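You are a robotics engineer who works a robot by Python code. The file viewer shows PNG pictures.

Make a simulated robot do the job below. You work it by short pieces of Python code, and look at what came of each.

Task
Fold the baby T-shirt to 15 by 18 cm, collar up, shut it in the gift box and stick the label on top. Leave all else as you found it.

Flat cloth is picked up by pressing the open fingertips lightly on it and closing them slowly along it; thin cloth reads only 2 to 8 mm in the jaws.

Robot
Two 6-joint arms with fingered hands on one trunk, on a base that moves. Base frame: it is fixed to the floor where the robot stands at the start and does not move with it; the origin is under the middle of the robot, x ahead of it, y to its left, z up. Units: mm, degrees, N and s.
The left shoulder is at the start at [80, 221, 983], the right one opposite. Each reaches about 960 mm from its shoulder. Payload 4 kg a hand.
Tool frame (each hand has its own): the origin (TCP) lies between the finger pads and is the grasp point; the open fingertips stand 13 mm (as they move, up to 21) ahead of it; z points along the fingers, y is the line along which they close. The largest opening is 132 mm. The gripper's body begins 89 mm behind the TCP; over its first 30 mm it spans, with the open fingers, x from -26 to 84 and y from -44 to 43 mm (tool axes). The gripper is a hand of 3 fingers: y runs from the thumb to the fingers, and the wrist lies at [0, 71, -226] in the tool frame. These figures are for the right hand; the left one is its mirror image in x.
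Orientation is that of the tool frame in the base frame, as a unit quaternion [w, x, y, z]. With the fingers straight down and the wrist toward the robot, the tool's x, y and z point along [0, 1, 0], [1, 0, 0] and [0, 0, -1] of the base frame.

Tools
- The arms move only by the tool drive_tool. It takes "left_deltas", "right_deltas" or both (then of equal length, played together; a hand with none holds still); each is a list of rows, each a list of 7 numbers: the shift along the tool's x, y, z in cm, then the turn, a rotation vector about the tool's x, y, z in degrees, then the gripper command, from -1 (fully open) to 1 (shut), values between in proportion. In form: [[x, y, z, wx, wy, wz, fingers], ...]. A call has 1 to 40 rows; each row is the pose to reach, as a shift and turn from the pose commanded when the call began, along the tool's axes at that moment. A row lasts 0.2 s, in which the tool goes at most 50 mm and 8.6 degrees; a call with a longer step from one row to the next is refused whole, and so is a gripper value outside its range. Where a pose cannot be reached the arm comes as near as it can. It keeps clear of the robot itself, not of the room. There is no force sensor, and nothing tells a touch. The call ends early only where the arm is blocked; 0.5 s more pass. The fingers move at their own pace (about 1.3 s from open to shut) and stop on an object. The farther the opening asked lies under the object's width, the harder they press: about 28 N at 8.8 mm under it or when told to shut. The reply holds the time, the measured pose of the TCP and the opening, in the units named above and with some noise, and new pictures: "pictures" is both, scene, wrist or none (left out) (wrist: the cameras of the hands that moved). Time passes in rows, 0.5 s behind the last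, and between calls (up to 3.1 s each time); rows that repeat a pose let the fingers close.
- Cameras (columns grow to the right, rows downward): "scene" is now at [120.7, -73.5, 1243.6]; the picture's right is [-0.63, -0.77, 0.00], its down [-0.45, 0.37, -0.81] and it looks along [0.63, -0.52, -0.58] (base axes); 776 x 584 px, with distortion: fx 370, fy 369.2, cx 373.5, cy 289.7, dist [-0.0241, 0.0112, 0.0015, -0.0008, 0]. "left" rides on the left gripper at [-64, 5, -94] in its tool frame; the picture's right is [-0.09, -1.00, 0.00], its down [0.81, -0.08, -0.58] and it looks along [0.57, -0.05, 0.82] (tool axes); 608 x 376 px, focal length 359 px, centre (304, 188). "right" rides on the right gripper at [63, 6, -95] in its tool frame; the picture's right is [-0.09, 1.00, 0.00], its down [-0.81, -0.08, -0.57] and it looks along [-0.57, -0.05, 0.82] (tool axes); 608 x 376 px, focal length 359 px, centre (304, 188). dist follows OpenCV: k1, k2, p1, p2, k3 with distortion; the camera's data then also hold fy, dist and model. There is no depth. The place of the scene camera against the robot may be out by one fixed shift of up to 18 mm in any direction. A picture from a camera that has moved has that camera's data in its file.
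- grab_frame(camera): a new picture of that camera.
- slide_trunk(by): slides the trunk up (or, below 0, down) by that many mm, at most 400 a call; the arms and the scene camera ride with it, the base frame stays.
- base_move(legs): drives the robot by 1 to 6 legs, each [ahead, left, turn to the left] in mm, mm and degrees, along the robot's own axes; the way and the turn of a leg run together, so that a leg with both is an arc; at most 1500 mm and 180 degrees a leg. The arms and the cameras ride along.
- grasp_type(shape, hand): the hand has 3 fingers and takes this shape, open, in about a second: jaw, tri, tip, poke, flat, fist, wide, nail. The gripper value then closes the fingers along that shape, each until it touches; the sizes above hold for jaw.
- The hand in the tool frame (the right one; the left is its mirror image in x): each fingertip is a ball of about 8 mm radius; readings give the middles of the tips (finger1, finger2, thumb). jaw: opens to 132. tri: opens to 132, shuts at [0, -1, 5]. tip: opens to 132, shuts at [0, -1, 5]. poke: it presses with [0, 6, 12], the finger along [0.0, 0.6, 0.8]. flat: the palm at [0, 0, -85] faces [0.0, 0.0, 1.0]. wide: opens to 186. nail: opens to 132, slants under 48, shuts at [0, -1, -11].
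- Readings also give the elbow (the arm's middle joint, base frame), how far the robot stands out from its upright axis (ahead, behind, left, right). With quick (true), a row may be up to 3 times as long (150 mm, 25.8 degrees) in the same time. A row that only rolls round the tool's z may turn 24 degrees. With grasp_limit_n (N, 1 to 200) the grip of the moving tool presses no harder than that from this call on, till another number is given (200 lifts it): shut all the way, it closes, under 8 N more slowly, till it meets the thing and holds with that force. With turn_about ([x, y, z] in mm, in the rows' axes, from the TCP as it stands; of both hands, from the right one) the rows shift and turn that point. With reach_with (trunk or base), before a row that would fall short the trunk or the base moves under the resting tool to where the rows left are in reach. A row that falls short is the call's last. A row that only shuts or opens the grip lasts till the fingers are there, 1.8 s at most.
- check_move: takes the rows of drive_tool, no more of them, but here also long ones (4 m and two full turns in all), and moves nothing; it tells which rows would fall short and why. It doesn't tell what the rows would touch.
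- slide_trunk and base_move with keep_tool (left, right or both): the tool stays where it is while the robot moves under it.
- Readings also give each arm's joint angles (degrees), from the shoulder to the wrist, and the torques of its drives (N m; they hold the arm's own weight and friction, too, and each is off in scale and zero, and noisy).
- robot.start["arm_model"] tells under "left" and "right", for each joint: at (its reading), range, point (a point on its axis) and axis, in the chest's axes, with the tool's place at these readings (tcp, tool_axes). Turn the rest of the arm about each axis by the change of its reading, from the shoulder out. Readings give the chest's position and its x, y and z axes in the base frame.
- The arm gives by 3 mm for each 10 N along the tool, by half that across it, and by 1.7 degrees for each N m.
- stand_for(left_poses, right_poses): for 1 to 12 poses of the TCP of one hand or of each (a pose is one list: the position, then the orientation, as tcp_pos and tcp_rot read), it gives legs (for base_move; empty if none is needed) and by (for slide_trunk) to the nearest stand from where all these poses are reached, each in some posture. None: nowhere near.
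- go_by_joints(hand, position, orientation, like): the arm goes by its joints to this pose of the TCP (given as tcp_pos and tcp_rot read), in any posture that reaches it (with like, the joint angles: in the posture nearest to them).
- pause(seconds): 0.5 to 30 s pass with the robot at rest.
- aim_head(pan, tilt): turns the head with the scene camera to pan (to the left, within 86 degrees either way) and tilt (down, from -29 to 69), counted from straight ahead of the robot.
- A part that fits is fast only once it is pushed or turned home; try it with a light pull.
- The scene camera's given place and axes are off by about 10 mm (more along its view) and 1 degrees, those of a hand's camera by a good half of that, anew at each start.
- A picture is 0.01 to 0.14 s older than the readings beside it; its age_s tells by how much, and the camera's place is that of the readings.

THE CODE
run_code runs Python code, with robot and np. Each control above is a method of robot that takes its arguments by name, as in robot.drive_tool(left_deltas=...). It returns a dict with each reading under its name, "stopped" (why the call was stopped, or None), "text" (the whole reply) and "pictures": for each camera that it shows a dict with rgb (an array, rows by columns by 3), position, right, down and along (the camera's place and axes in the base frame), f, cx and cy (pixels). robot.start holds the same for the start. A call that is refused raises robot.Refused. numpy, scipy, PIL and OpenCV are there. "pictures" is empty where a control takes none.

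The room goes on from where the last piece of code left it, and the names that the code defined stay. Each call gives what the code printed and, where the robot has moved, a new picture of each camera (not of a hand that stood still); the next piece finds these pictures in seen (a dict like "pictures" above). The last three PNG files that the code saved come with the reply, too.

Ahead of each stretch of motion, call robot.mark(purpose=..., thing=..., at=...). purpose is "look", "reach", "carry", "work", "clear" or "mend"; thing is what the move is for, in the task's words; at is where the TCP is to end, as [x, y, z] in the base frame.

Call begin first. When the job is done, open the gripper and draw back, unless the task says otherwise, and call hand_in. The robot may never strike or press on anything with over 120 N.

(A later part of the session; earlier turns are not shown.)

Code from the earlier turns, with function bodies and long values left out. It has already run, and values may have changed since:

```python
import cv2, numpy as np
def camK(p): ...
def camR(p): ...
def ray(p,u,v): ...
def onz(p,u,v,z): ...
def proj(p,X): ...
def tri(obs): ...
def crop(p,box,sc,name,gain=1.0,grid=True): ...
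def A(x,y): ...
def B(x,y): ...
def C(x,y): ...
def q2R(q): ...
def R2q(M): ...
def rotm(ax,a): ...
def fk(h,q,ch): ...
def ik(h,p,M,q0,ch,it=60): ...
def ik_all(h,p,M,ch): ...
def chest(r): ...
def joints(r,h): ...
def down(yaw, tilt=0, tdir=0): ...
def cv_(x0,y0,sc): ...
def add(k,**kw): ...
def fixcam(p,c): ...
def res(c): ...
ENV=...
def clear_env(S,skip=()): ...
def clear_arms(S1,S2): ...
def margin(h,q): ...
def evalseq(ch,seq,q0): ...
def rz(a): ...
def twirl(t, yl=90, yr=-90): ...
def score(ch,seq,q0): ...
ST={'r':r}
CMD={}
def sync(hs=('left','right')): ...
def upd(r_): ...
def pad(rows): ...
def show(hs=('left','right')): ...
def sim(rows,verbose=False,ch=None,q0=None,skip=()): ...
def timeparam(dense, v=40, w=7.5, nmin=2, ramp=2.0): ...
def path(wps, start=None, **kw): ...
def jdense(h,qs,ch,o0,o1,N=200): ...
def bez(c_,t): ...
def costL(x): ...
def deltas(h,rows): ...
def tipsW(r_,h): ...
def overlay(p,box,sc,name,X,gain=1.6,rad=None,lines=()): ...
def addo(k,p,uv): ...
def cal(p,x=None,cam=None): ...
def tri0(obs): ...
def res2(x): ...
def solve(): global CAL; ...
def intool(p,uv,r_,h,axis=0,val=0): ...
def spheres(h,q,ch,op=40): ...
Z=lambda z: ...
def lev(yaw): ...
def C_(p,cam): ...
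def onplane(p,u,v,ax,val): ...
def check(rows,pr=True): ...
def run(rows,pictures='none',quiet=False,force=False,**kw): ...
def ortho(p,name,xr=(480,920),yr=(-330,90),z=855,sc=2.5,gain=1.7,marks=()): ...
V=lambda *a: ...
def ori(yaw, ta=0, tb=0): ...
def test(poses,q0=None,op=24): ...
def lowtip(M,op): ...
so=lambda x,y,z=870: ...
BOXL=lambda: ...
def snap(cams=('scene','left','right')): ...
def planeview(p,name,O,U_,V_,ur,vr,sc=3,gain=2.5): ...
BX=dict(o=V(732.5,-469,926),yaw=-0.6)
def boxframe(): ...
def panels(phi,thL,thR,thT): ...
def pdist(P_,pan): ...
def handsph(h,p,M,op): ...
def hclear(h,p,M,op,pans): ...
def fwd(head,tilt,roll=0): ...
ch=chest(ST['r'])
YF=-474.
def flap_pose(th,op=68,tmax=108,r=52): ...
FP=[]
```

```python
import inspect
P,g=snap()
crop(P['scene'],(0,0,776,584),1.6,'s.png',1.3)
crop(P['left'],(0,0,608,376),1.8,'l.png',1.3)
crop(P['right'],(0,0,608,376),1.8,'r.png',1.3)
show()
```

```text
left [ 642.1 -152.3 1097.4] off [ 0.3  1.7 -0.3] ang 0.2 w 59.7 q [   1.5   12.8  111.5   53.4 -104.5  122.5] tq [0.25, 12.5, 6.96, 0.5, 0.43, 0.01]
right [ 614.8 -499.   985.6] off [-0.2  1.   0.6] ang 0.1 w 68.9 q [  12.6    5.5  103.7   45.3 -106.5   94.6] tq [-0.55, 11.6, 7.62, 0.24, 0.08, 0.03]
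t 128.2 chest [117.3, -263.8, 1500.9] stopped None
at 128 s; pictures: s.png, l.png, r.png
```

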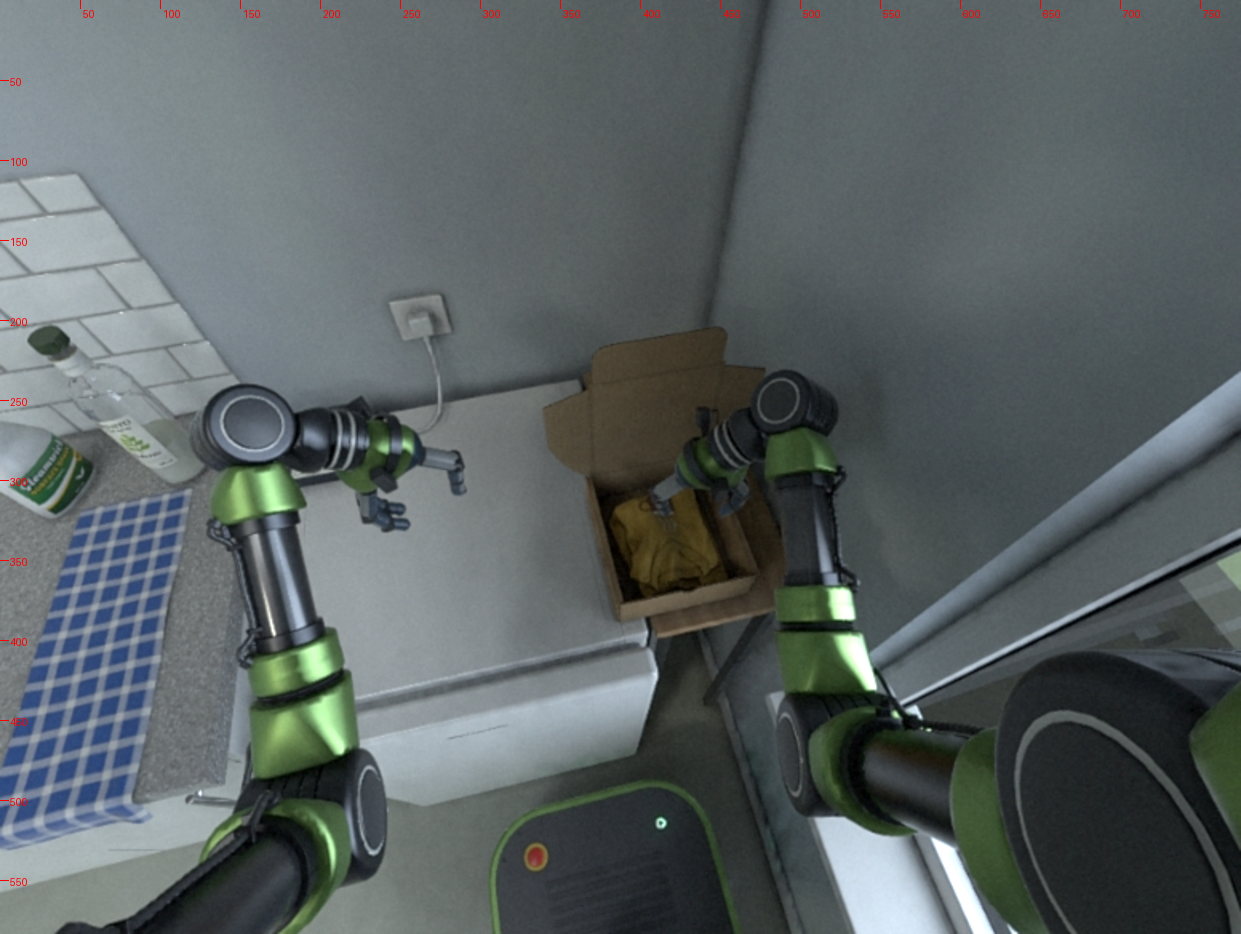

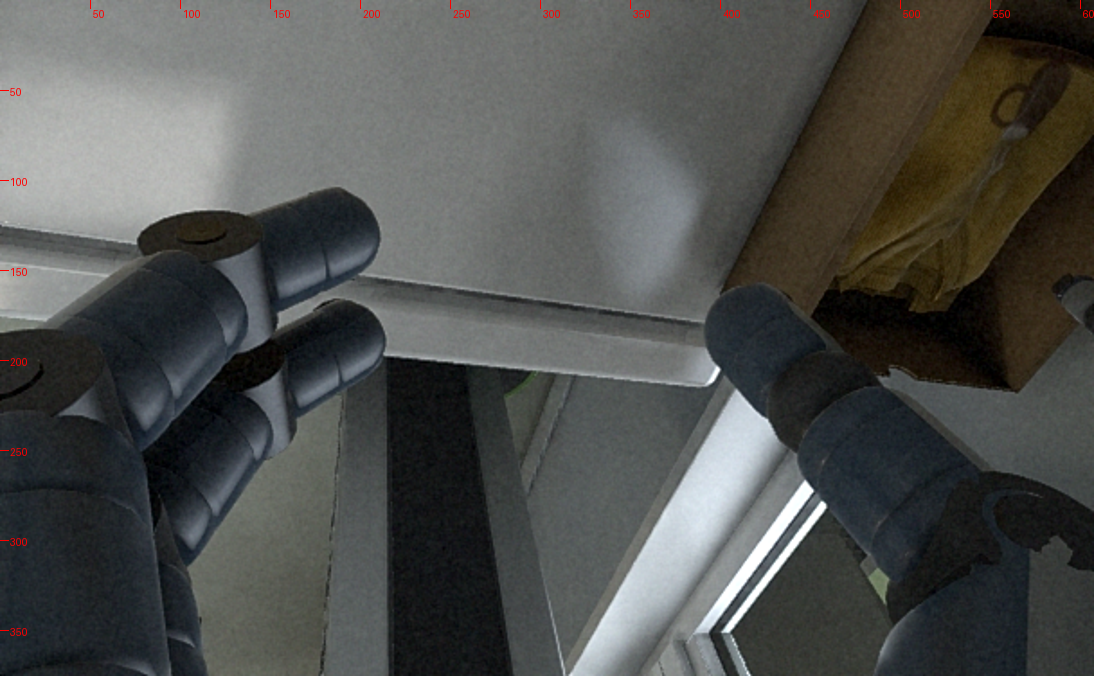

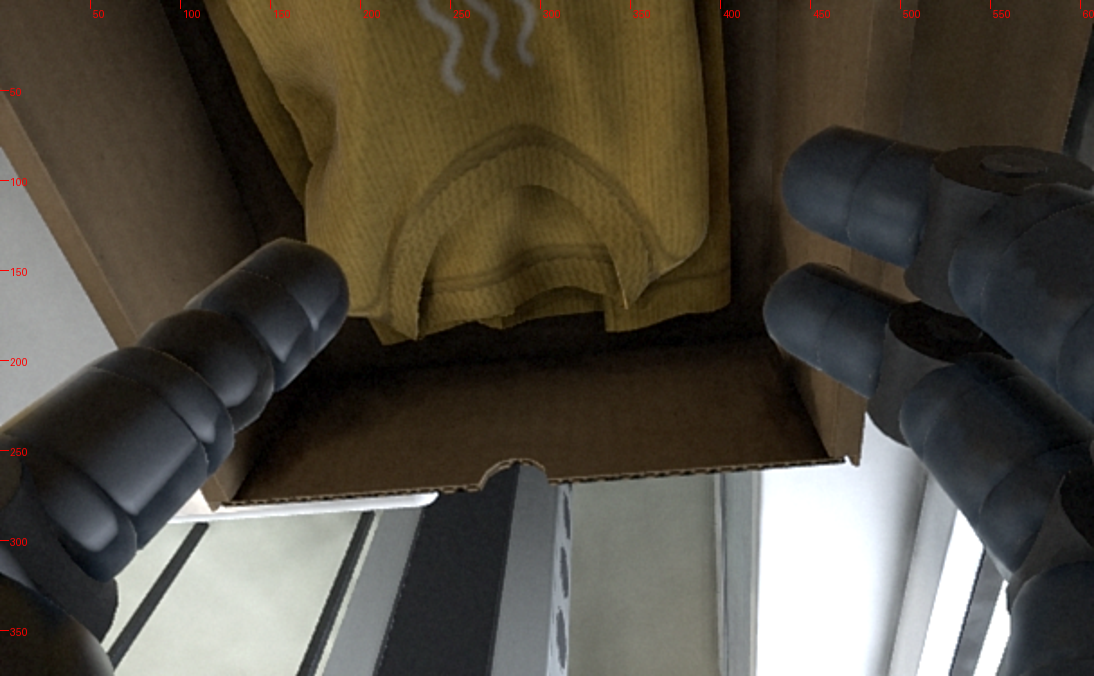

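```python
ch=chest(ST['r']); q0=joints(ST['r'],'right')
print(YF)
for th,f in zip([0,10,20,30,45,60,75,90,105,115],FP):
    p,M,o=f[:3]
    print(th,np.round(p,1),'z',M[:,2].round(2),'tips',(p+M@V(0,o/2+8.3,5)).round(0),(p+M@V(0,-o/2-8.3,5)).round(0),hclear('right',p,M,o,panels(90,0,0,th)))
X=[V(732.5,-376,1141),V(732.5,-562,1141),V(732.5,-380,1193),V(732.5,-557,1193),V(732.5,-396,1208),V(732.5,-542,1208)]
pn=panels(90,0,0,0)
def outl(pn):
    L=[]
    for k,(O,a,b,poly) in pn.items():
        pts=[O+a*u+b*v for u,v in poly]; L.append(pts+[pts[0]])
    return L
overlay(cal(P['scene']),(320,180,520,410),5,'s.png',[],gain=2.0,lines=outl(pn))
```

```text
-474.0
0 [ 735.2 -473.8 1156.4] z [ 0.9 -0.  -0.4] tips [ 757. -474. 1193.] [ 723. -474. 1116.] {'lid': (0.9, 'thtip'), 'wL': (89.2, 'thtip'), 'wR': (79.8, 'thtip'), 'flap': (-0.3, 'f2_1'), 'wall': (133, 'brk')}
10 [ 729.3 -473.8 1156.8] z [ 1.  -0.  -0.3] tips [ 746. -474. 1196.] [ 723. -474. 1115.] {'lid': (0.9, 'thtip'), 'wL': (89.4, 'thtip'), 'wR': (79.7, 'thtip'), 'flap': (-0.1, 'f1_1'), 'wall': (133, 'brk')}
20 [ 723.5 -473.9 1155.9] z [ 1.  -0.  -0.1] tips [ 734. -474. 1197.] [ 723. -474. 1113.] {'lid': (0.9, 'thtip'), 'wL': (89.5, 'thtip'), 'wR': (79.6, 'thtip'), 'flap': (-0.2, 'f1_1'), 'wall': (133, 'brk')}
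30 [ 718.2 -473.9 1153.8] z [ 1. -0. -0.] tips [ 724. -474. 1196.] [ 723. -474. 1111.] {'lid': (0.9, 'thtip'), 'wL': (89.6, 'thtip'), 'wR': (79.5, 'thtip'), 'flap': (-0.1, 'f2_1'), 'wall': (133, 'brk')}
45 [ 710.5 -474.  1148. ] z [ 1.  -0.   0.2] tips [ 708. -474. 1190.] [ 722. -474. 1107.] {'lid': (0.9, 'thtip'), 'wL': (89.8, 'thtip'), 'wR': (79.3, 'thtip'), 'flap': (-0.1, 'f2_1'), 'wall': (133, 'brk')}
60 [ 703.3 -474.1 1138.2] z [ 0.9 -0.   0.3] tips [ 695. -474. 1180.] [ 721. -474. 1100.] {'lid': (2.3, 'thtip'), 'wL': (90.0, 'thtip'), 'wR': (79.3, 'thtip'), 'flap': (-0.2, 'f1_1'), 'wall': (133, 'brk')}
75 [ 693.3 -474.1 1122.8] z [ 0.9 -0.   0.3] tips [ 685. -474. 1165.] [ 711. -474. 1084.] {'lid': (12.3, 'thtip'), 'wL': (91.8, 'thtip'), 'wR': (81.1, 'thtip'), 'flap': (-0.1, 'f2_0'), 'wall': (133, 'brk')}
90 [ 688.8 -474.1 1108.2] z [ 0.9 -0.   0.3] tips [ 680. -474. 1150.] [ 707. -474. 1070.] {'lid': (16.8, 'thtip'), 'wL': (92.9, 'thtip'), 'wR': (82.2, 'thtip'), 'flap': (0.0, 'f1tip'), 'wall': (133, 'brk')}
105 [ 688.3 -474.1 1094.5] z [ 0.9 -0.   0.3] tips [ 680. -474. 1136.] [ 706. -474. 1056.] {'lid': (17.4, 'thtip'), 'wL': (92.3, 'f1tip'), 'wR': (82.3, 'thtip'), 'flap': (-0.0, 'f1tip'), 'wall': (133, 'brk')}
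115 [ 689.9 -474.1 1085.4] z [ 0.9 -0.   0.3] tips [ 682. -474. 1127.] [ 708. -474. 1047.] {'lid': (15.7, 'thtip'), 'wL': (91.4, 'f1tip'), 'wR': (81.9, 'thtip'), 'flap': (-0.0, 'f1tip'), 'wall': (133, 'brk')}
at 128 s; pictures: s.png
```

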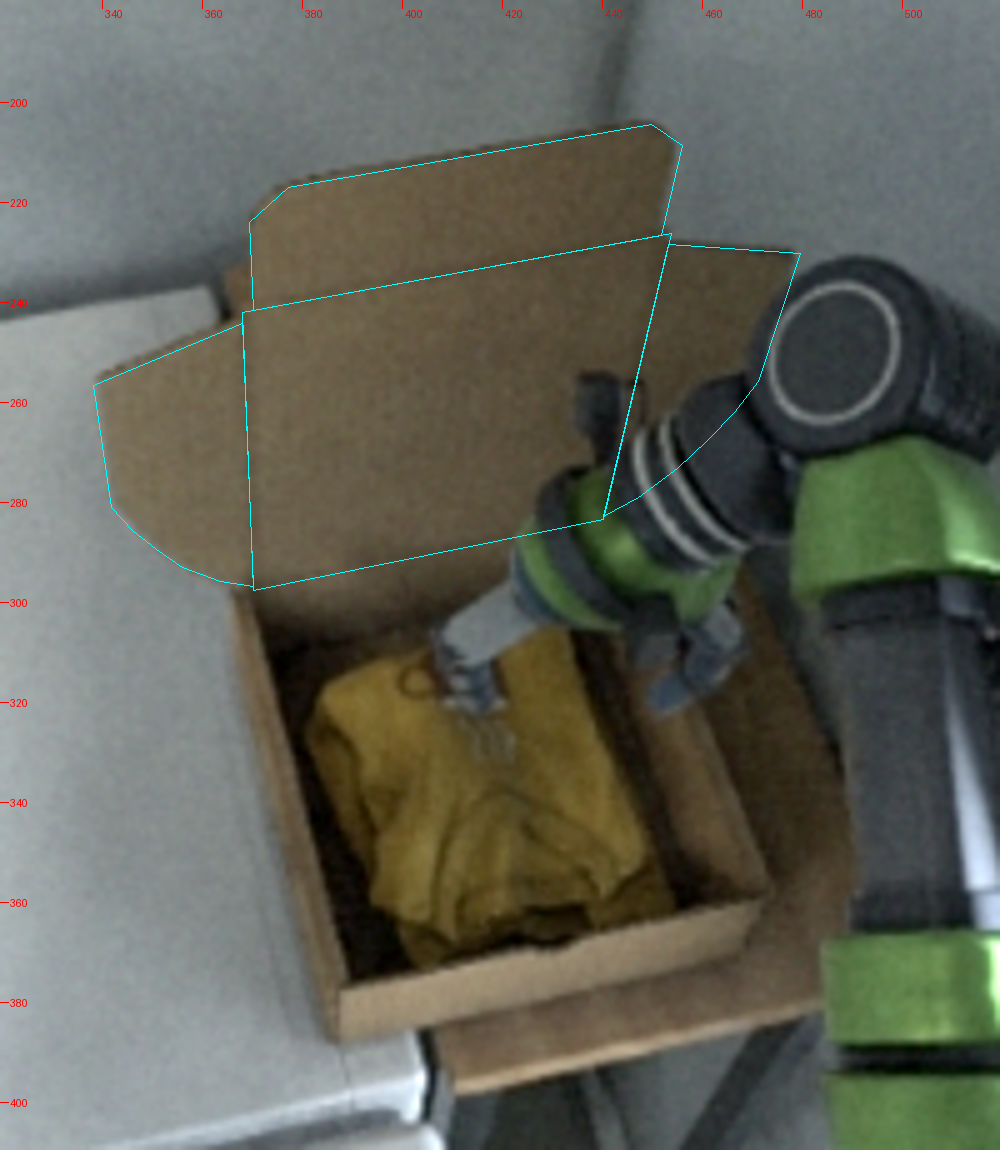

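```python
def boxclear(rows,pans,h):
    w={}
    for i,(p,M,o) in enumerate(rows[h]):
        for k,(d,nm) in hclear(h,np.array(p,float),M,o,pans).items():
            if d<w.get(k,(1e9,))[0]: w[k]=(d,nm,i)
    print(h,w)
M0=FP[0][1]
A=(V(690,-474,1186),M0,68)
qA,e=ik('right',A[0],A[1],np.array([-3,5,123,-1,-102,2.]),ch); print(qA.round(),e)
mid=(V(600,-490,1130),fwd(-30,40,0))
qm=(q0+qA)/2
pm,Tm,_,_=fk('right',qm,ch); print(pm.round(),Tm[:,2].round(2))
qm2,e=ik('right',V(585,-492,1140),Tm,qm,ch); print(qm2.round(),e)
d1=jdense('right',[q0,qm2,qA],ch,70,68,N=120)
# blend in the model offset, then over the top edge and down
off0=CMD['right'][0]-d1[0][0]; print(off0.round(1))
wp=[(d1[i][0]+off0*(1-i/119),d1[i][1],68) for i in (20,40,60,80,100)]+[A,(V(724,-474,1186),M0,68),(V(734,-474,1176),M0,68),(V(735,-473.8,1160),M0,68)]
for w_ in wp: print(w_[0].round(),w_[1][:,2].round(2))
rows=path({'right':wp},v=40,w=7.5)
sim(rows); boxclear(rows,panels(90,0,0,0),'right'); print(check(rows))
for p,M,o in rows['right']: print(p.round(),hclear('right',p,M,o,panels(90,0,0,0))['flap'],hclear('right',p,M,o,panels(90,0,0,0))['lid'])
```

```text
[  -3.    2.  133.   -1. -109.    2.] 0.00854558328425258
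[ 682. -510. 1075.] [ 0.7 -0.2 -0.7]
[   3.   -4.  141.   24. -115.   56.] 27.72940054487743
[ 0.9 -1.2 -1.8]
[ 625. -503. 1028.] [ 0.3 -0.1 -0.9]
[ 635. -504. 1072.] [ 0.5 -0.2 -0.8]
[ 645. -501. 1114.] [ 0.7 -0.2 -0.7]
[ 658. -494. 1149.] [ 0.8 -0.2 -0.6]
[ 673. -485. 1174.] [ 0.9 -0.1 -0.5]
[ 690. -474. 1186.] [ 0.9 -0.  -0.4]
[ 724. -474. 1186.] [ 0.9 -0.  -0.4]
[ 734. -474. 1176.] [ 0.9 -0.  -0.4]
[ 735. -474. 1160.] [ 0.9 -0.  -0.4]
n 19 {'err': (np.float64(0.0), 18, 'right'), 'arms': ((180, 'finger-cam'), 18), 'right': ((28, 'fore-rwall'), 0), 'right_m': (3.3, 9)} {'right': [-3.0, 6.0, 123.0, -1.0, -103.0, 2.0]}
right {'lid': (1.1, 'thtip', 18), 'wL': (89.3, 'thtip', 18), 'wR': (55.0, 'cam', 0), 'flap': (2.8, 'f2_1', 18), 'wall': (30, 'wrist', 0)}
True
[ 616. -500.  989.] (50.4, 'cam') (39.1, 'cam')
[ 618. -502. 1000.] (47.5, 'cam') (43.1, 'cam')
[ 622. -503. 1015.] (49.7, 'cam') (49.5, 'cam')
[ 625. -503. 1030.] (56.7, 'cam') (57.5, 'cam')
[ 629. -504. 1047.] (63.9, 'cam') (68.4, 'cam')
[ 633. -504. 1064.] (71.7, 'cam') (67.2, 'f1tip')
[ 637. -504. 1080.] (70.8, 'f1_1') (61.6, 'f1tip')
[ 641. -502. 1097.] (60.3, 'f1tip') (56.4, 'f1tip')
[ 645. -501. 1113.] (51.4, 'f1tip') (51.3, 'f1tip')
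[ 650. -499. 1128.] (46.3, 'f1tip') (48.3, 'f1tip')
[ 655. -496. 1142.] (41.4, 'f1tip') (50.8, 'f1tip')
[ 660. -493. 1154.] (36.3, 'f1tip') (56.3, 'f1tip')
[ 666. -489. 1166.] (31.0, 'f1tip') (62.0, 'f2tip')
[ 673. -485. 1174.] (25.8, 'f1tip') (64.1, 'thtip')
[ 679. -479. 1181.] (21.8, 'f1tip') (57.5, 'thtip')
[ 687. -474. 1186.] (18.2, 'f1tip') (49.6, 'thtip')
[ 716. -474. 1186.] (6.6, 'f1tip') (20.3, 'thtip')
[ 735. -474. 1170.] (6.9, 'thtip') (1.5, 'thtip')
[ 735. -474. 1160.] (2.8, 'f2_1') (1.1, 'thtip')
at 128 s; pictures: scene
```

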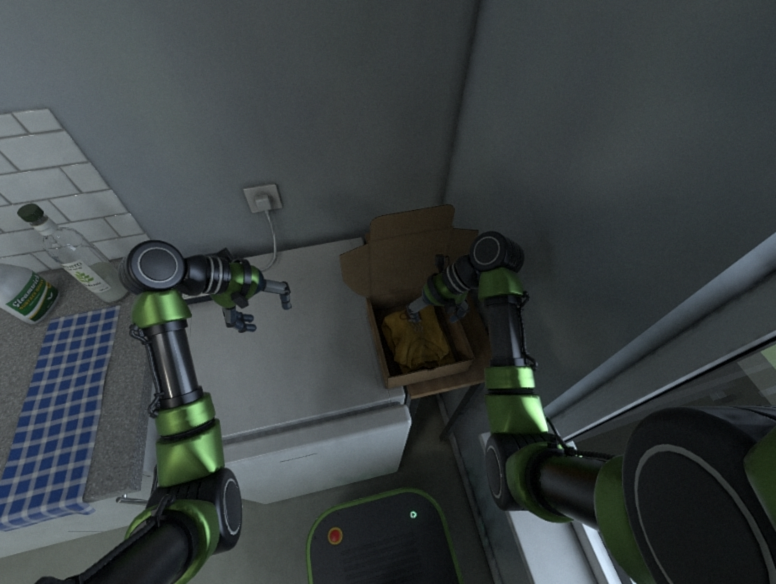

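```python
wp=[(d1[i][0]+off0*(1-i/119),d1[i][1],68) for i in (20,40,60,80,100)]+[(V(692,-475,1188),M0,68),(V(722,-474,1190),M0,68),(V(733,-474,1180),M0,68),(V(734.5,-473.8,1163),M0,68)]
rows=path({'right':wp},v=19,w=8)
sim(rows); boxclear(rows,panels(90,0,0,0),'right')
robot.mark(purpose='reach',thing='tuck flap of the gift box',at=[734.5,-473.8,1163])
r=run(rows)
P,g=snap(('scene','right'))
overlay(cal(P['scene']),(320,150,540,410),4,'s.png',list(tipsW(ST['r'],'right')),gain=2.0,rad=8,lines=outl(panels(90,0,0,0)))
overlay(cal(P['right']),(0,0,608,376),1.8,'r.png',[],gain=1.3,lines=outl(panels(90,0,0,0))[3:])
```

```text
n 20 {'err': (np.float64(0.0), 19, 'right'), 'arms': ((181, 'finger-cam'), 19), 'right': ((28, 'fore-rwall'), 0), 'right_m': (3.3, 9)} {'right': [-3.0, 6.0, 124.0, -1.0, -103.0, 2.0]}
right {'lid': (1.6, 'thtip', 19), 'wL': (89.4, 'thtip', 18), 'wR': (55.1, 'cam', 0), 'flap': (3.5, 'thtip', 17), 'wall': (30, 'wrist', 0)}
right [ 735.1 -471.7 1163.2] off [0.6 2.1 0.2] ang 0.3 w 69.0 q [  -3.1    6.1  123.6   -1.3 -104.     2.2] tq [-0.57, 11.06, 7.45, -0.21, 0.67, 0.03]
t 132.7 chest [117.1, -263.6, 1500.9] stopped None
at 133 s; pictures: scene, right, s.png, r.png
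```

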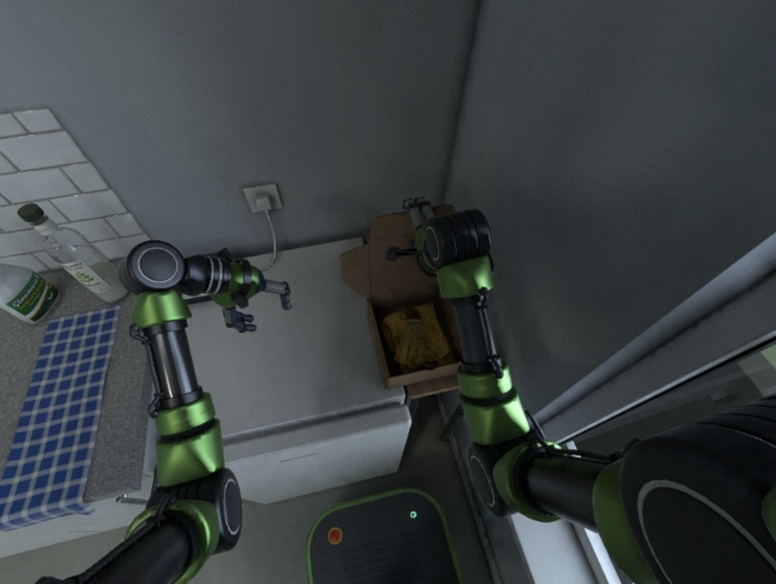

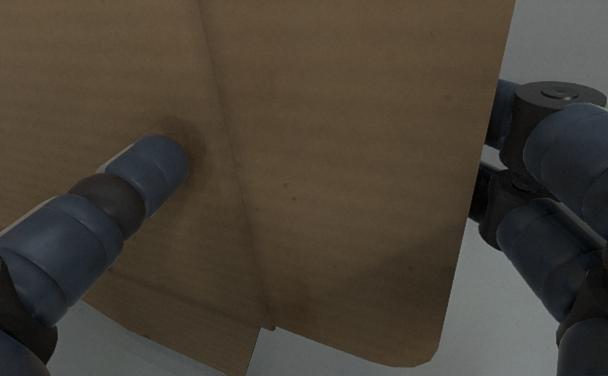

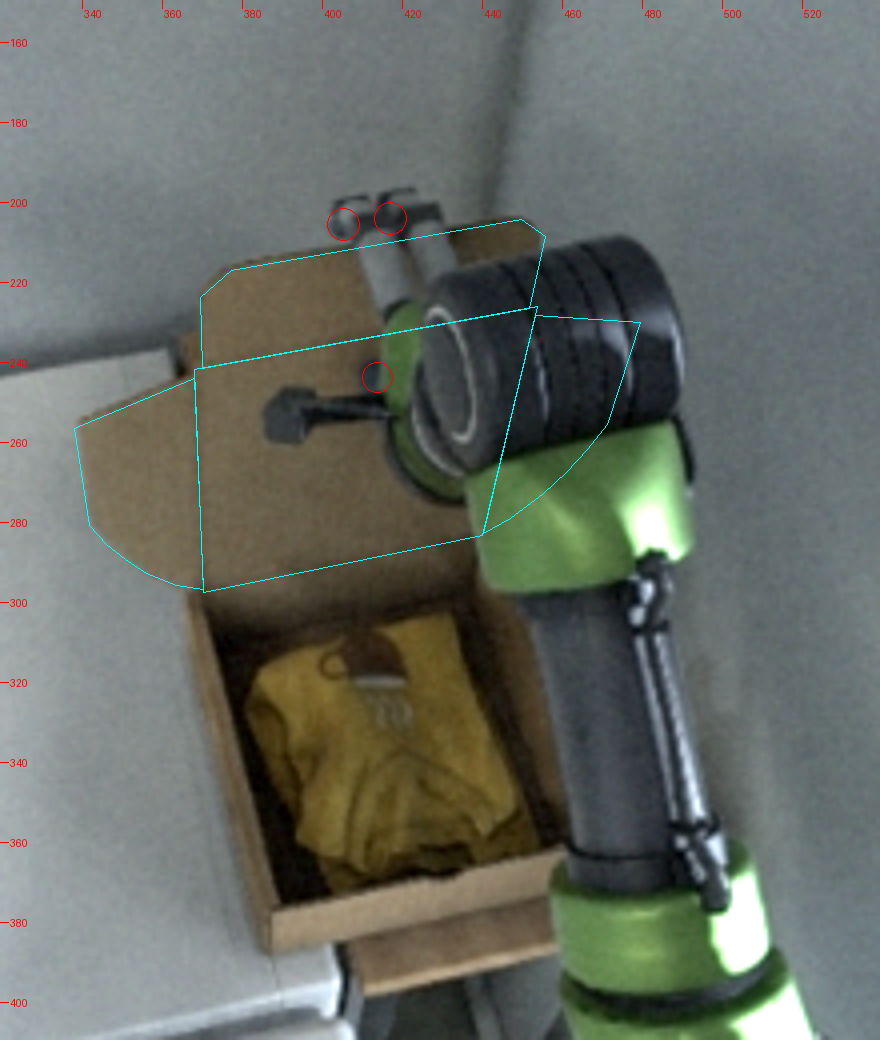

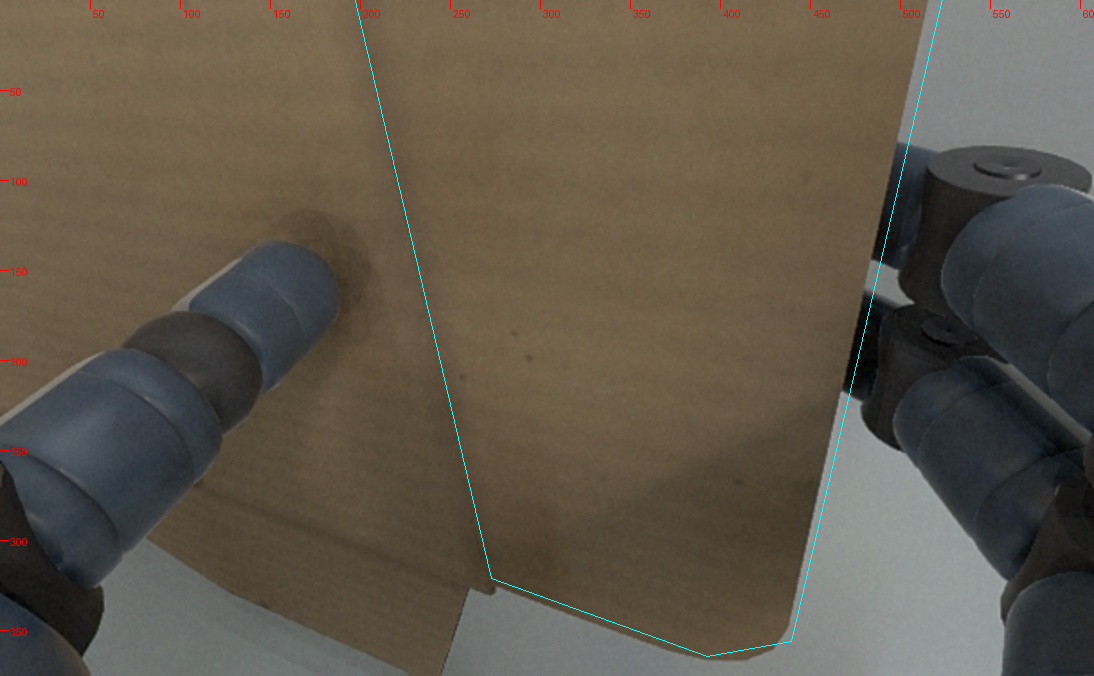

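```python
wp=[(f[0],f[1],68) for f in FP[1:7]]
rows=path({'right':wp},v=12,w=6)
sim(rows)
robot.mark(purpose='work',thing='tuck flap of the gift box',at=FP[6][0].round().tolist())
r=run(rows)
P,g=snap(('scene','right'))
overlay(cal(P['scene']),(320,150,540,410),4,'s.png',list(tipsW(ST['r'],'right')),gain=2.0,rad=8,lines=outl(panels(90,0,0,75)))
overlay(cal(P['right']),(0,0,608,376),1.8,'r.png',[],gain=1.3,lines=outl(panels(90,0,0,75))[3:])
```

```text
n 11 {'err': (np.float64(0.0), 10, 'right'), 'arms': ((175, 'finger-cam'), 3), 'right': ((112, 'upper-rwall'), 7), 'right_m': (13.8, 0)} {'right': [-4.0, -18.0, 112.0, -7.0, -27.0, 8.0]}
right [ 693.6 -471.4 1125.6] off [0.3 2.7 2.8] ang 0.3 w 68.7 q [ -4.2 -17.8 112.7  -8.8 -27.2   9.2] tq [-0.48, 2.61, 6.93, -0.27, 0.23, 0.15]
t 135.5 chest [115.7, -263.1, 1500.9] stopped None
at 136 s; pictures: scene, right, s.png, r.png
```

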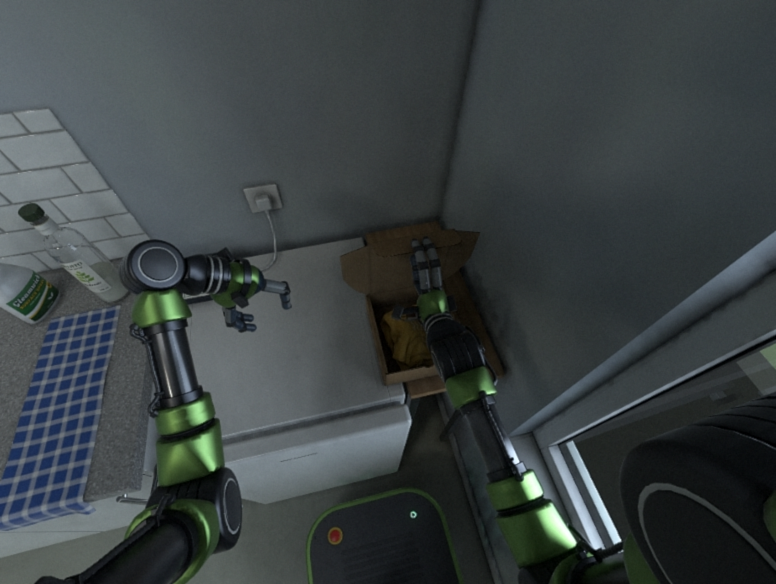

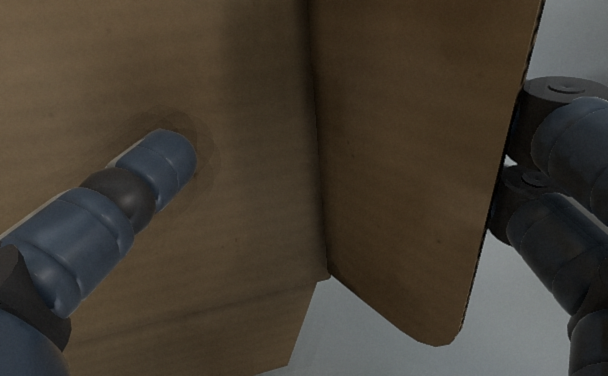

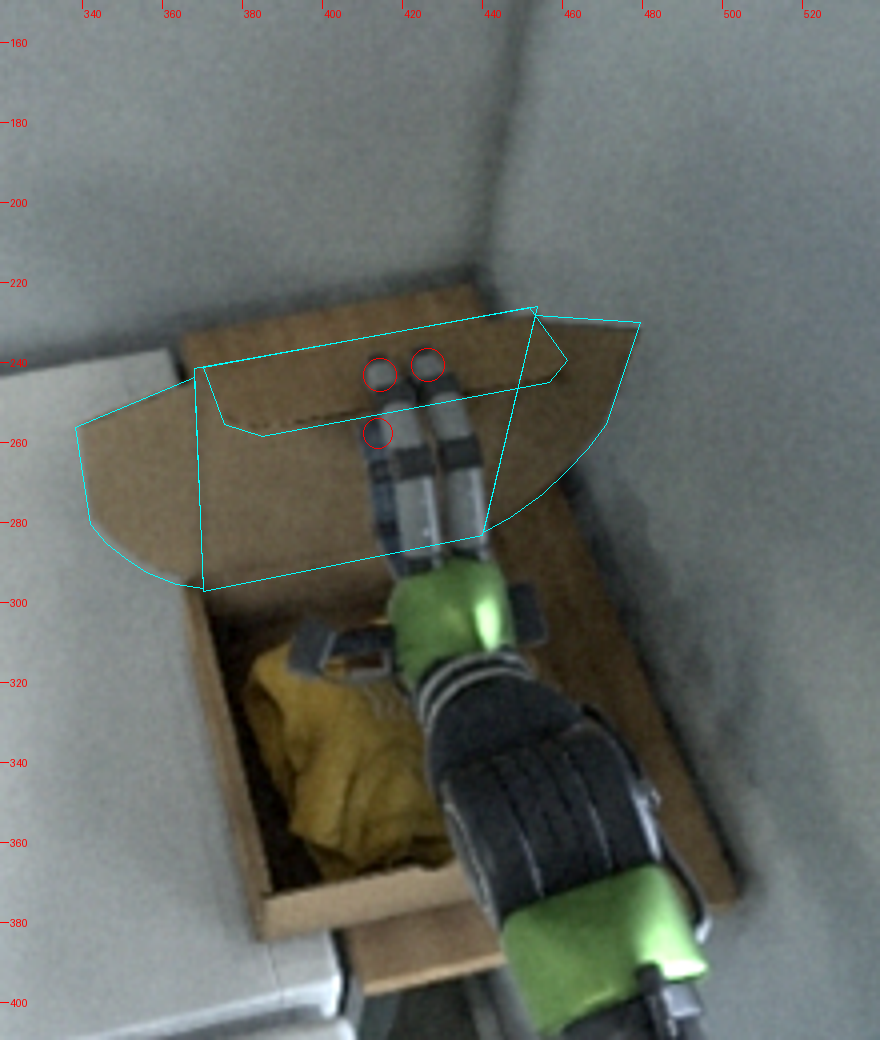

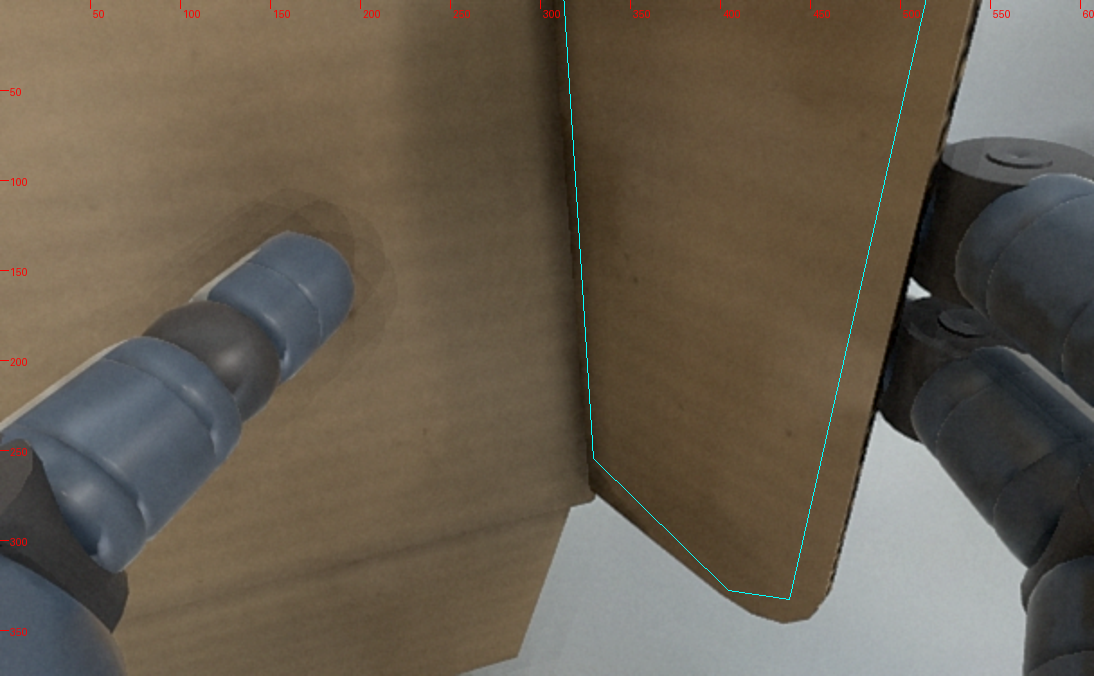

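```python
def boxlines():
    o,B=boxframe(); L=[]
    c=lambda x,y,z:o+B@V(x,y,z)
    for z in(-1,): L.append([c(2.5,103.5,z),c(-217.5,103.5,z),c(-217.5,-103.5,z),c(2.5,-103.5,z)])
    L.append([c(2.5,103.5,-1),c(2.5,103.5,-76),c(-217.5,103.5,-76),c(-217.5,-103.5,-76),c(-217.5,-103.5,-1)])
    L.append([c(-217.5,103.5,-1),c(-217.5,103.5,-76)])
    return L
overlay(cal(P['scene']),(330,210,490,400),6,'s.png',[],gain=2.2,lines=boxlines())
P['left']=snap(('left',))[0]['left']
overlay(cal(P['left']),(300,0,608,300),3,'l.png',[],gain=1.5,lines=boxlines())
```

```text
at 136 s; pictures: s.png, l.png
```

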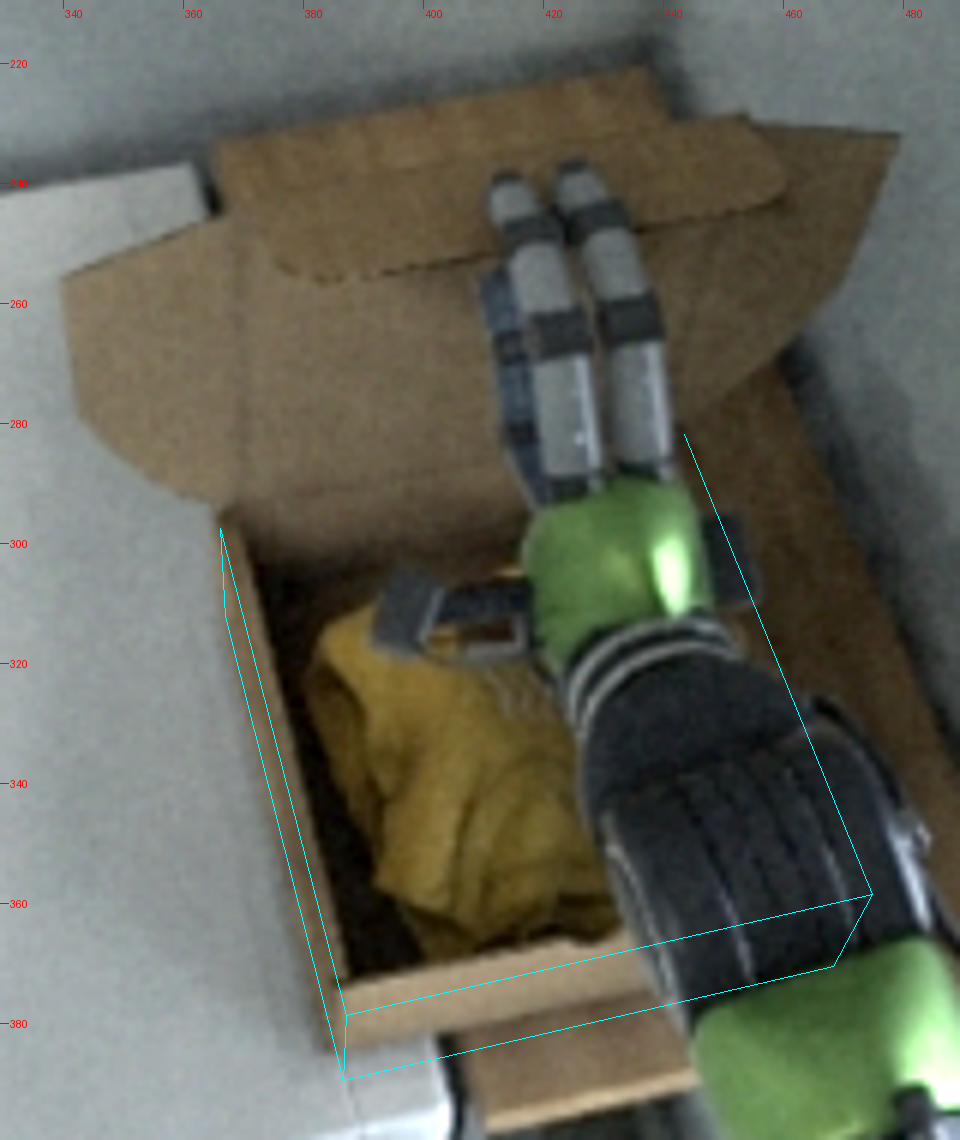

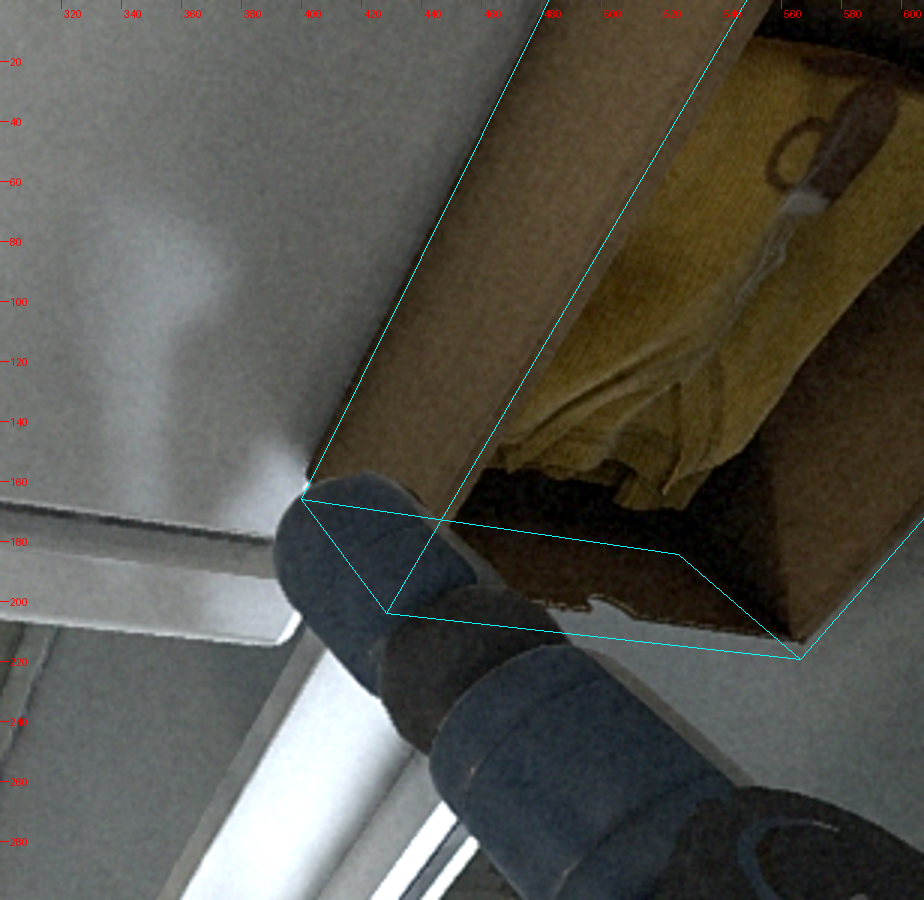

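```python
from scipy.optimize import least_squares
BS=dict(x=732.5,y=-469.,yaw=-0.6,phi=90.,L=0.,R=0.,T=0.)
BS0=dict(BS)
def setbox(s):
    BX['o']=V(s['x'],s['y'],926.); BX['yaw']=s['yaw']; return panels(s['phi'],s['L'],s['R'],s['T'])
def feats(s):
    pn=setbox(s); o,B=boxframe(); F={}
    pt=lambda k,u,v:pn[k][0]+pn[k][1]*u+pn[k][2]*v
    c=lambda x,y,z:o+B@V(x,y,z)
    F.update(flb=c(-217.5,103.5,-76),flt=c(-217.5,103.5,-1),frt=c(-217.5,-103.5,-1),frb=c(-217.5,-103.5,-76),blt=c(2.5,103.5,-1),blb=c(2.5,103.5,-76),brt=c(2.5,-103.5,-1),
      fli=c(-215.5,93.5,-1),fri=c(-215.5,-93.5,-1),bli=c(0,93.5,-1),bri=c(0,-93.5,-1),hl=pt('lid',0,93),hr=pt('lid',0,-93),cl=pt('lid',215,93),cr=pt('lid',215,-93),
      Lt=pt('wL',186,65),Lb=pt('wL',96,65),L0=pt('wL',208,0),Rt=pt('wR',186,65),Rb=pt('wR',96,65),R0=pt('wR',208,0),
      Tl=pt('flap',67,73),Tr=pt('flap',67,-73),Tl0=pt('flap',0,88.5),Tl1=pt('flap',52,88.5),Tr0=pt('flap',0,-88.5),Tr1=pt('flap',52,-88.5))
    return F
def fitbox(obs,free,init=None):
    # obs: (cam picture, feature or (f1,f2), (u,v))
    s=dict(init or BS); cs={id(o[0]):cal(o[0]) for o in obs}
    def res(x):
        s.update(zip(free,x)); F=feats(s); out=[]
        for p,f,uv in obs:
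            c=cs[id(p)]; uv=np.array(uv,float)
            if isinstance(f,str):
                k=((F[f]-c['position'])@c['along'])/c['f']; out+=list((proj(c,F[f])[0]-uv)*min(1,k*1.5))
            else:
                ts=np.linspace(-0.1,1.1,25); X=F[f[0]]+ts[:,None]*(F[f[1]]-F[f[0]]); dep=(X-c['position'])@c['along']; X=X[dep>25]
                U=np.array([proj(c,x_)[0] for x_ in X]); i=min(np.linalg.norm(U-uv,axis=1).argmin(),len(U)-2); d=U[i+1]-U[i]; d/=np.linalg.norm(d)
                k=((X[i]-c['position'])@c['along'])/c['f']; out.append((d[0]*(uv-U[i])[1]-d[1]*(uv-U[i])[0])*min(1,k*1.5))
        return np.array(out)
    r=least_squares(res,[s[k] for k in free],diff_step=None,x_scale=1.0); e=res(r.x); print({k:round(v,1) for k,v in s.items()},e.round(1)); return s
def showbox(P,s=None,boxes={},gain=2.0):
    s=s or BS; pn=setbox(s); L0=outl(pn)+boxlines()
    for c,p in P.items():
        cp=cal(p); L=[]
        for l in L0:
            for a,b in zip(l[:-1],l[1:]):
                X=[a+t*(b-a) for t in np.linspace(0,1,12)]; X=[x for x in X if (x-cp['position'])@cp['along']>0.45*np.linalg.norm(x-cp['position'])]
                if len(X)>1: L.append(X)
        bx,sc=boxes.get(c,((320,190,520,410),5) if c=='scene' else ((0,0,608,376),1.8))
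        overlay(cp,bx,sc,c[0]+'.png',[],gain=gain if c=='scene' else 1.5,lines=L)
S_,R_,L_=P['scene'],P['right'],P['left']
obs=[(S_,'Lt',(339.3,255.7)),(S_,'Rt',(479,231)),(S_,'flb',(383.5,384.3)),(S_,'blt',(365.6,294)),(S_,'cr',(453.5,228.3)),
 (R_,'cl',(331,275)),(R_,('Tl','Tr'),(541,0)),(R_,('Tl','Tr'),(470,295)),(R_,('cl','cr'),(314,50)),(R_,'Lt',(287,365)),(L_,'fri',(564,213)),(L_,('flb','blb'),(440,75)),(L_,('fli','fri'),(490,202))]
BS.update(T=70); BS=fitbox(obs,['x','y','yaw','phi','T']); showbox(P)
```

```text
{'x': np.float64(737.8), 'y': np.float64(-438.7), 'yaw': np.float64(15.6), 'phi': np.float64(51.8), 'L': 0.0, 'R': 0.0, 'T': np.float64(283.6)} [ 17.9  69.9   5.1  31.8  18.8   8.2  -7.9  13.5  13.9  46.    5.3  -6.7  14.3 -12.8   8.3 -46.  -31.3  34.6 -18.8  -2.   -7.8]
at 136 s; pictures: s.png, r.png, l.png
```

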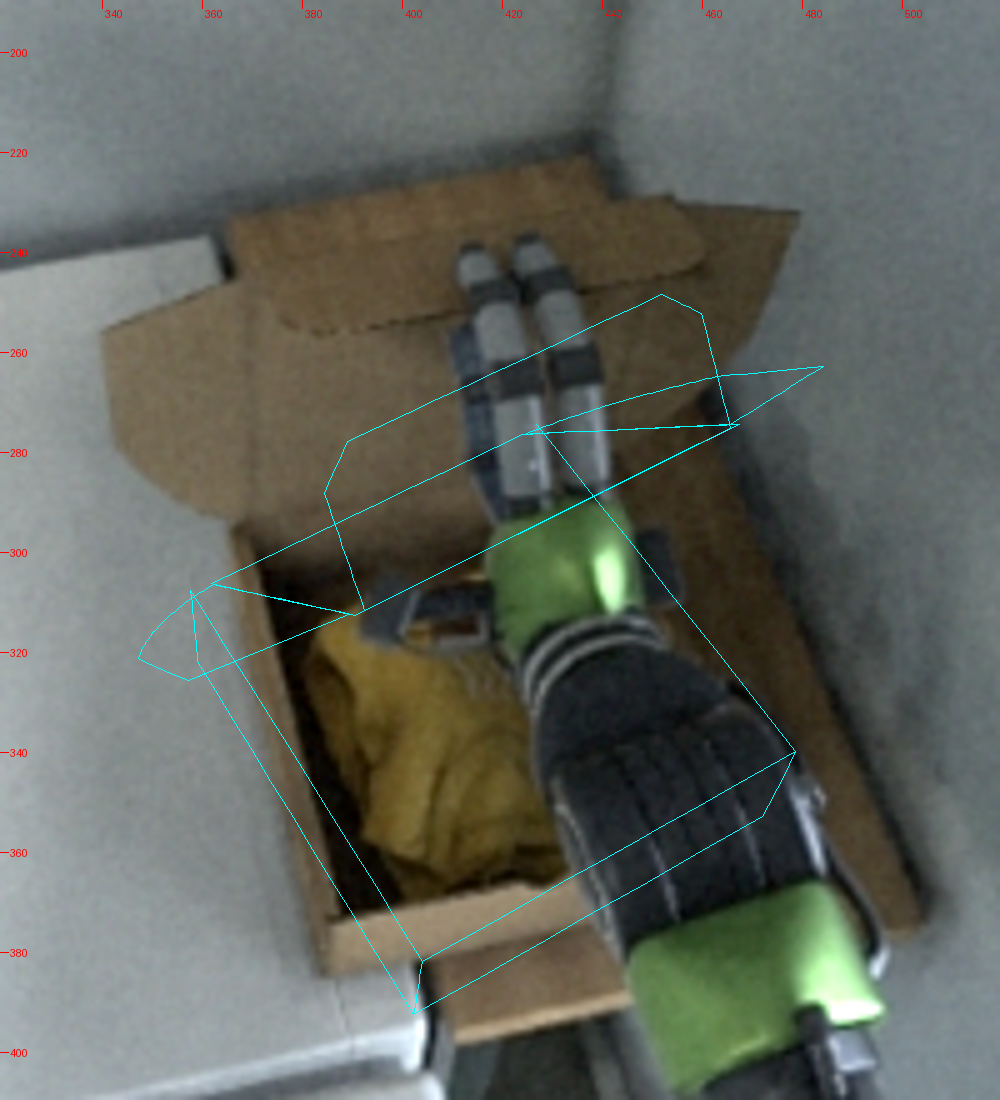

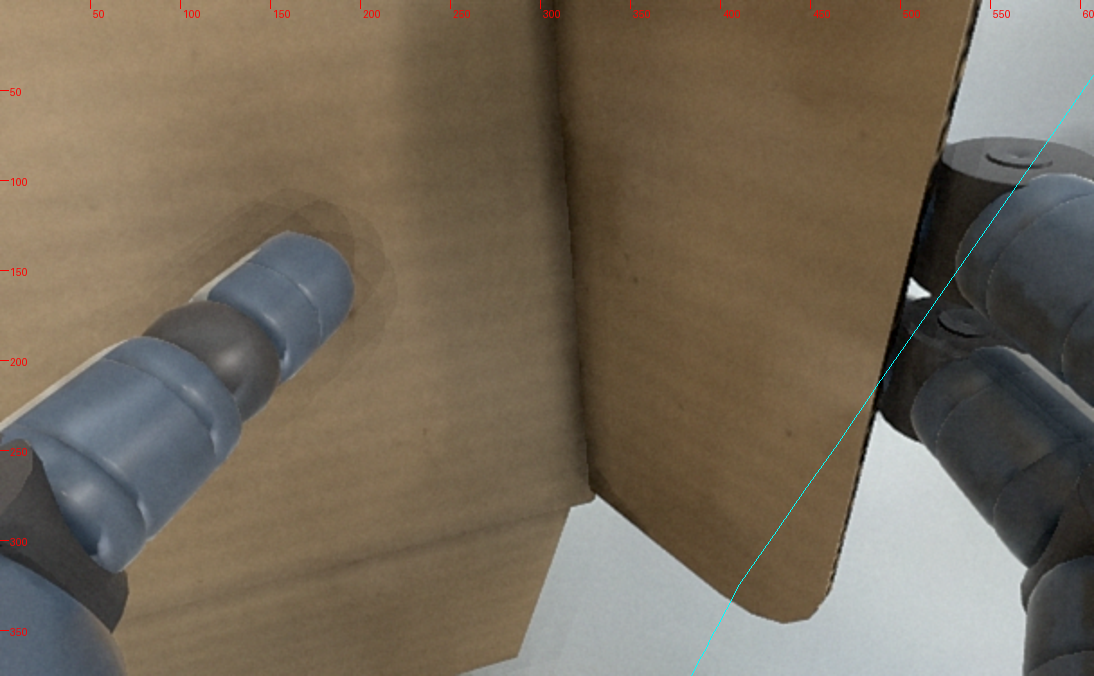

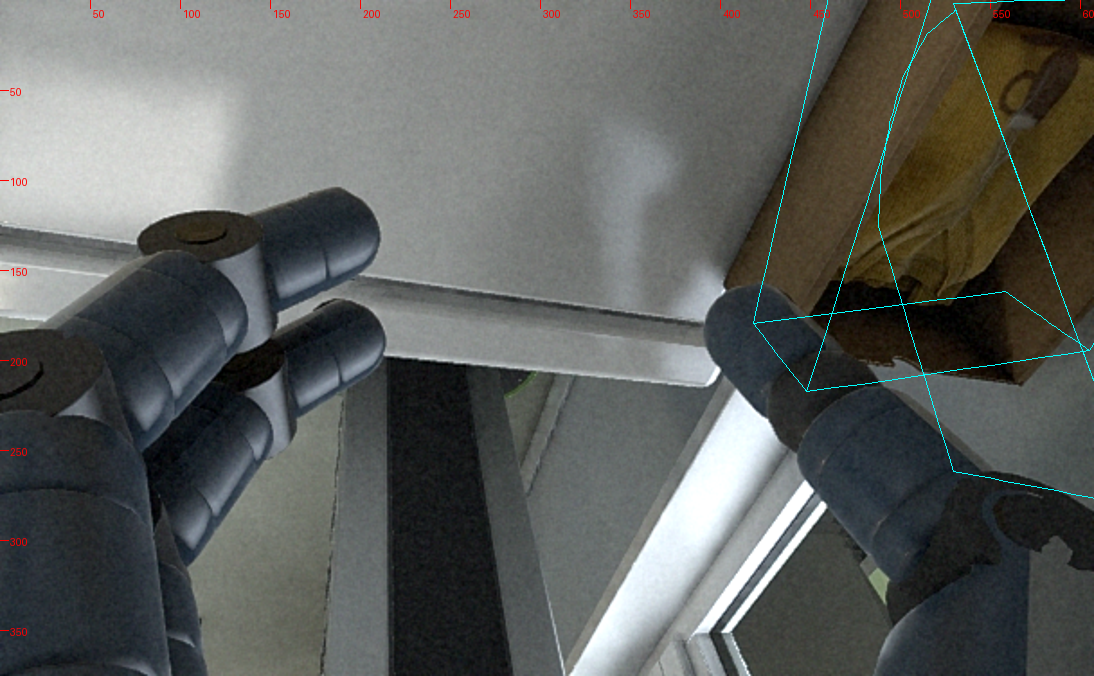

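```python
def fitbox(obs,free,init=None):
    s=dict(init or BS); s0=dict(s); cs={id(o[0]):cal(o[0]) for o in obs}
    def ray(c,uv):
        X=onplane(c,uv,c['position']+100*c['along'],c['along']) if False else None
        xy=cv2.undistortPoints(np.array([[[(uv[0]),(uv[1])]]],float),np.array([[c['f'],0,c['cx']],[0,c.get('fy',c['f']),c['cy']],[0,0,1.]]),np.array(c['dist'],float) if c.get('dist') is not None else None)[0,0]
        d=c['along']+xy[0]*c['right']+xy[1]*c['down']; return d/np.linalg.norm(d)
    rays=[(cs[id(p)]['position'],ray(cs[id(p)],uv),0.6 if p['cam']=='scene' else 1.0) for p,f,uv in obs]
    def res(x):
        s.update({k:float(s0[k]+v) for k,v in zip(free,x)}); F=feats(s); out=[]
        for (p,f,uv),(O,d,w) in zip(obs,rays):
            if isinstance(f,str):
                e=F[f]-O; e=e-d*(e@d); c=cs[id(p)]; a=np.cross(c['down'],d); a/=np.linalg.norm(a); out+=[w*e@a,w*e@np.cross(d,a)]
            else:
                n=np.cross(d,F[f[1]]-F[f[0]]); out.append(w*(F[f[0]]-O)@n/np.linalg.norm(n))
        return np.array(out)
    r=least_squares(res,np.zeros(len(free))); e=res(r.x); print({k:round(v,1) for k,v in s.items()},e.round(1)); return s
import cv2
print([k for k in cal(S_) if k!='rgb'])
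BS=dict(BS0,T=70.); BS=fitbox(obs,['x','y','yaw','phi','T']); showbox(P)
```

```text
['position', 'right', 'down', 'along', 'f', 'cx', 'cy', 'fy', 'dist', 'model', 'age_s', 'cam']
{'x': 732.8, 'y': -453.8, 'yaw': 12.5, 'phi': 63.1, 'L': 0.0, 'R': 0.0, 'T': 117.2} [ 16.9  60.9   8.1  27.2  28.6  12.3  -3.8  18.4  15.3  38.2  12.6 -34.7   5.   -5.  -11.7 -20.5 -51.3  29.9 -13.7   9.7  13.2]
at 136 s; pictures: s.png, r.png, l.png
```

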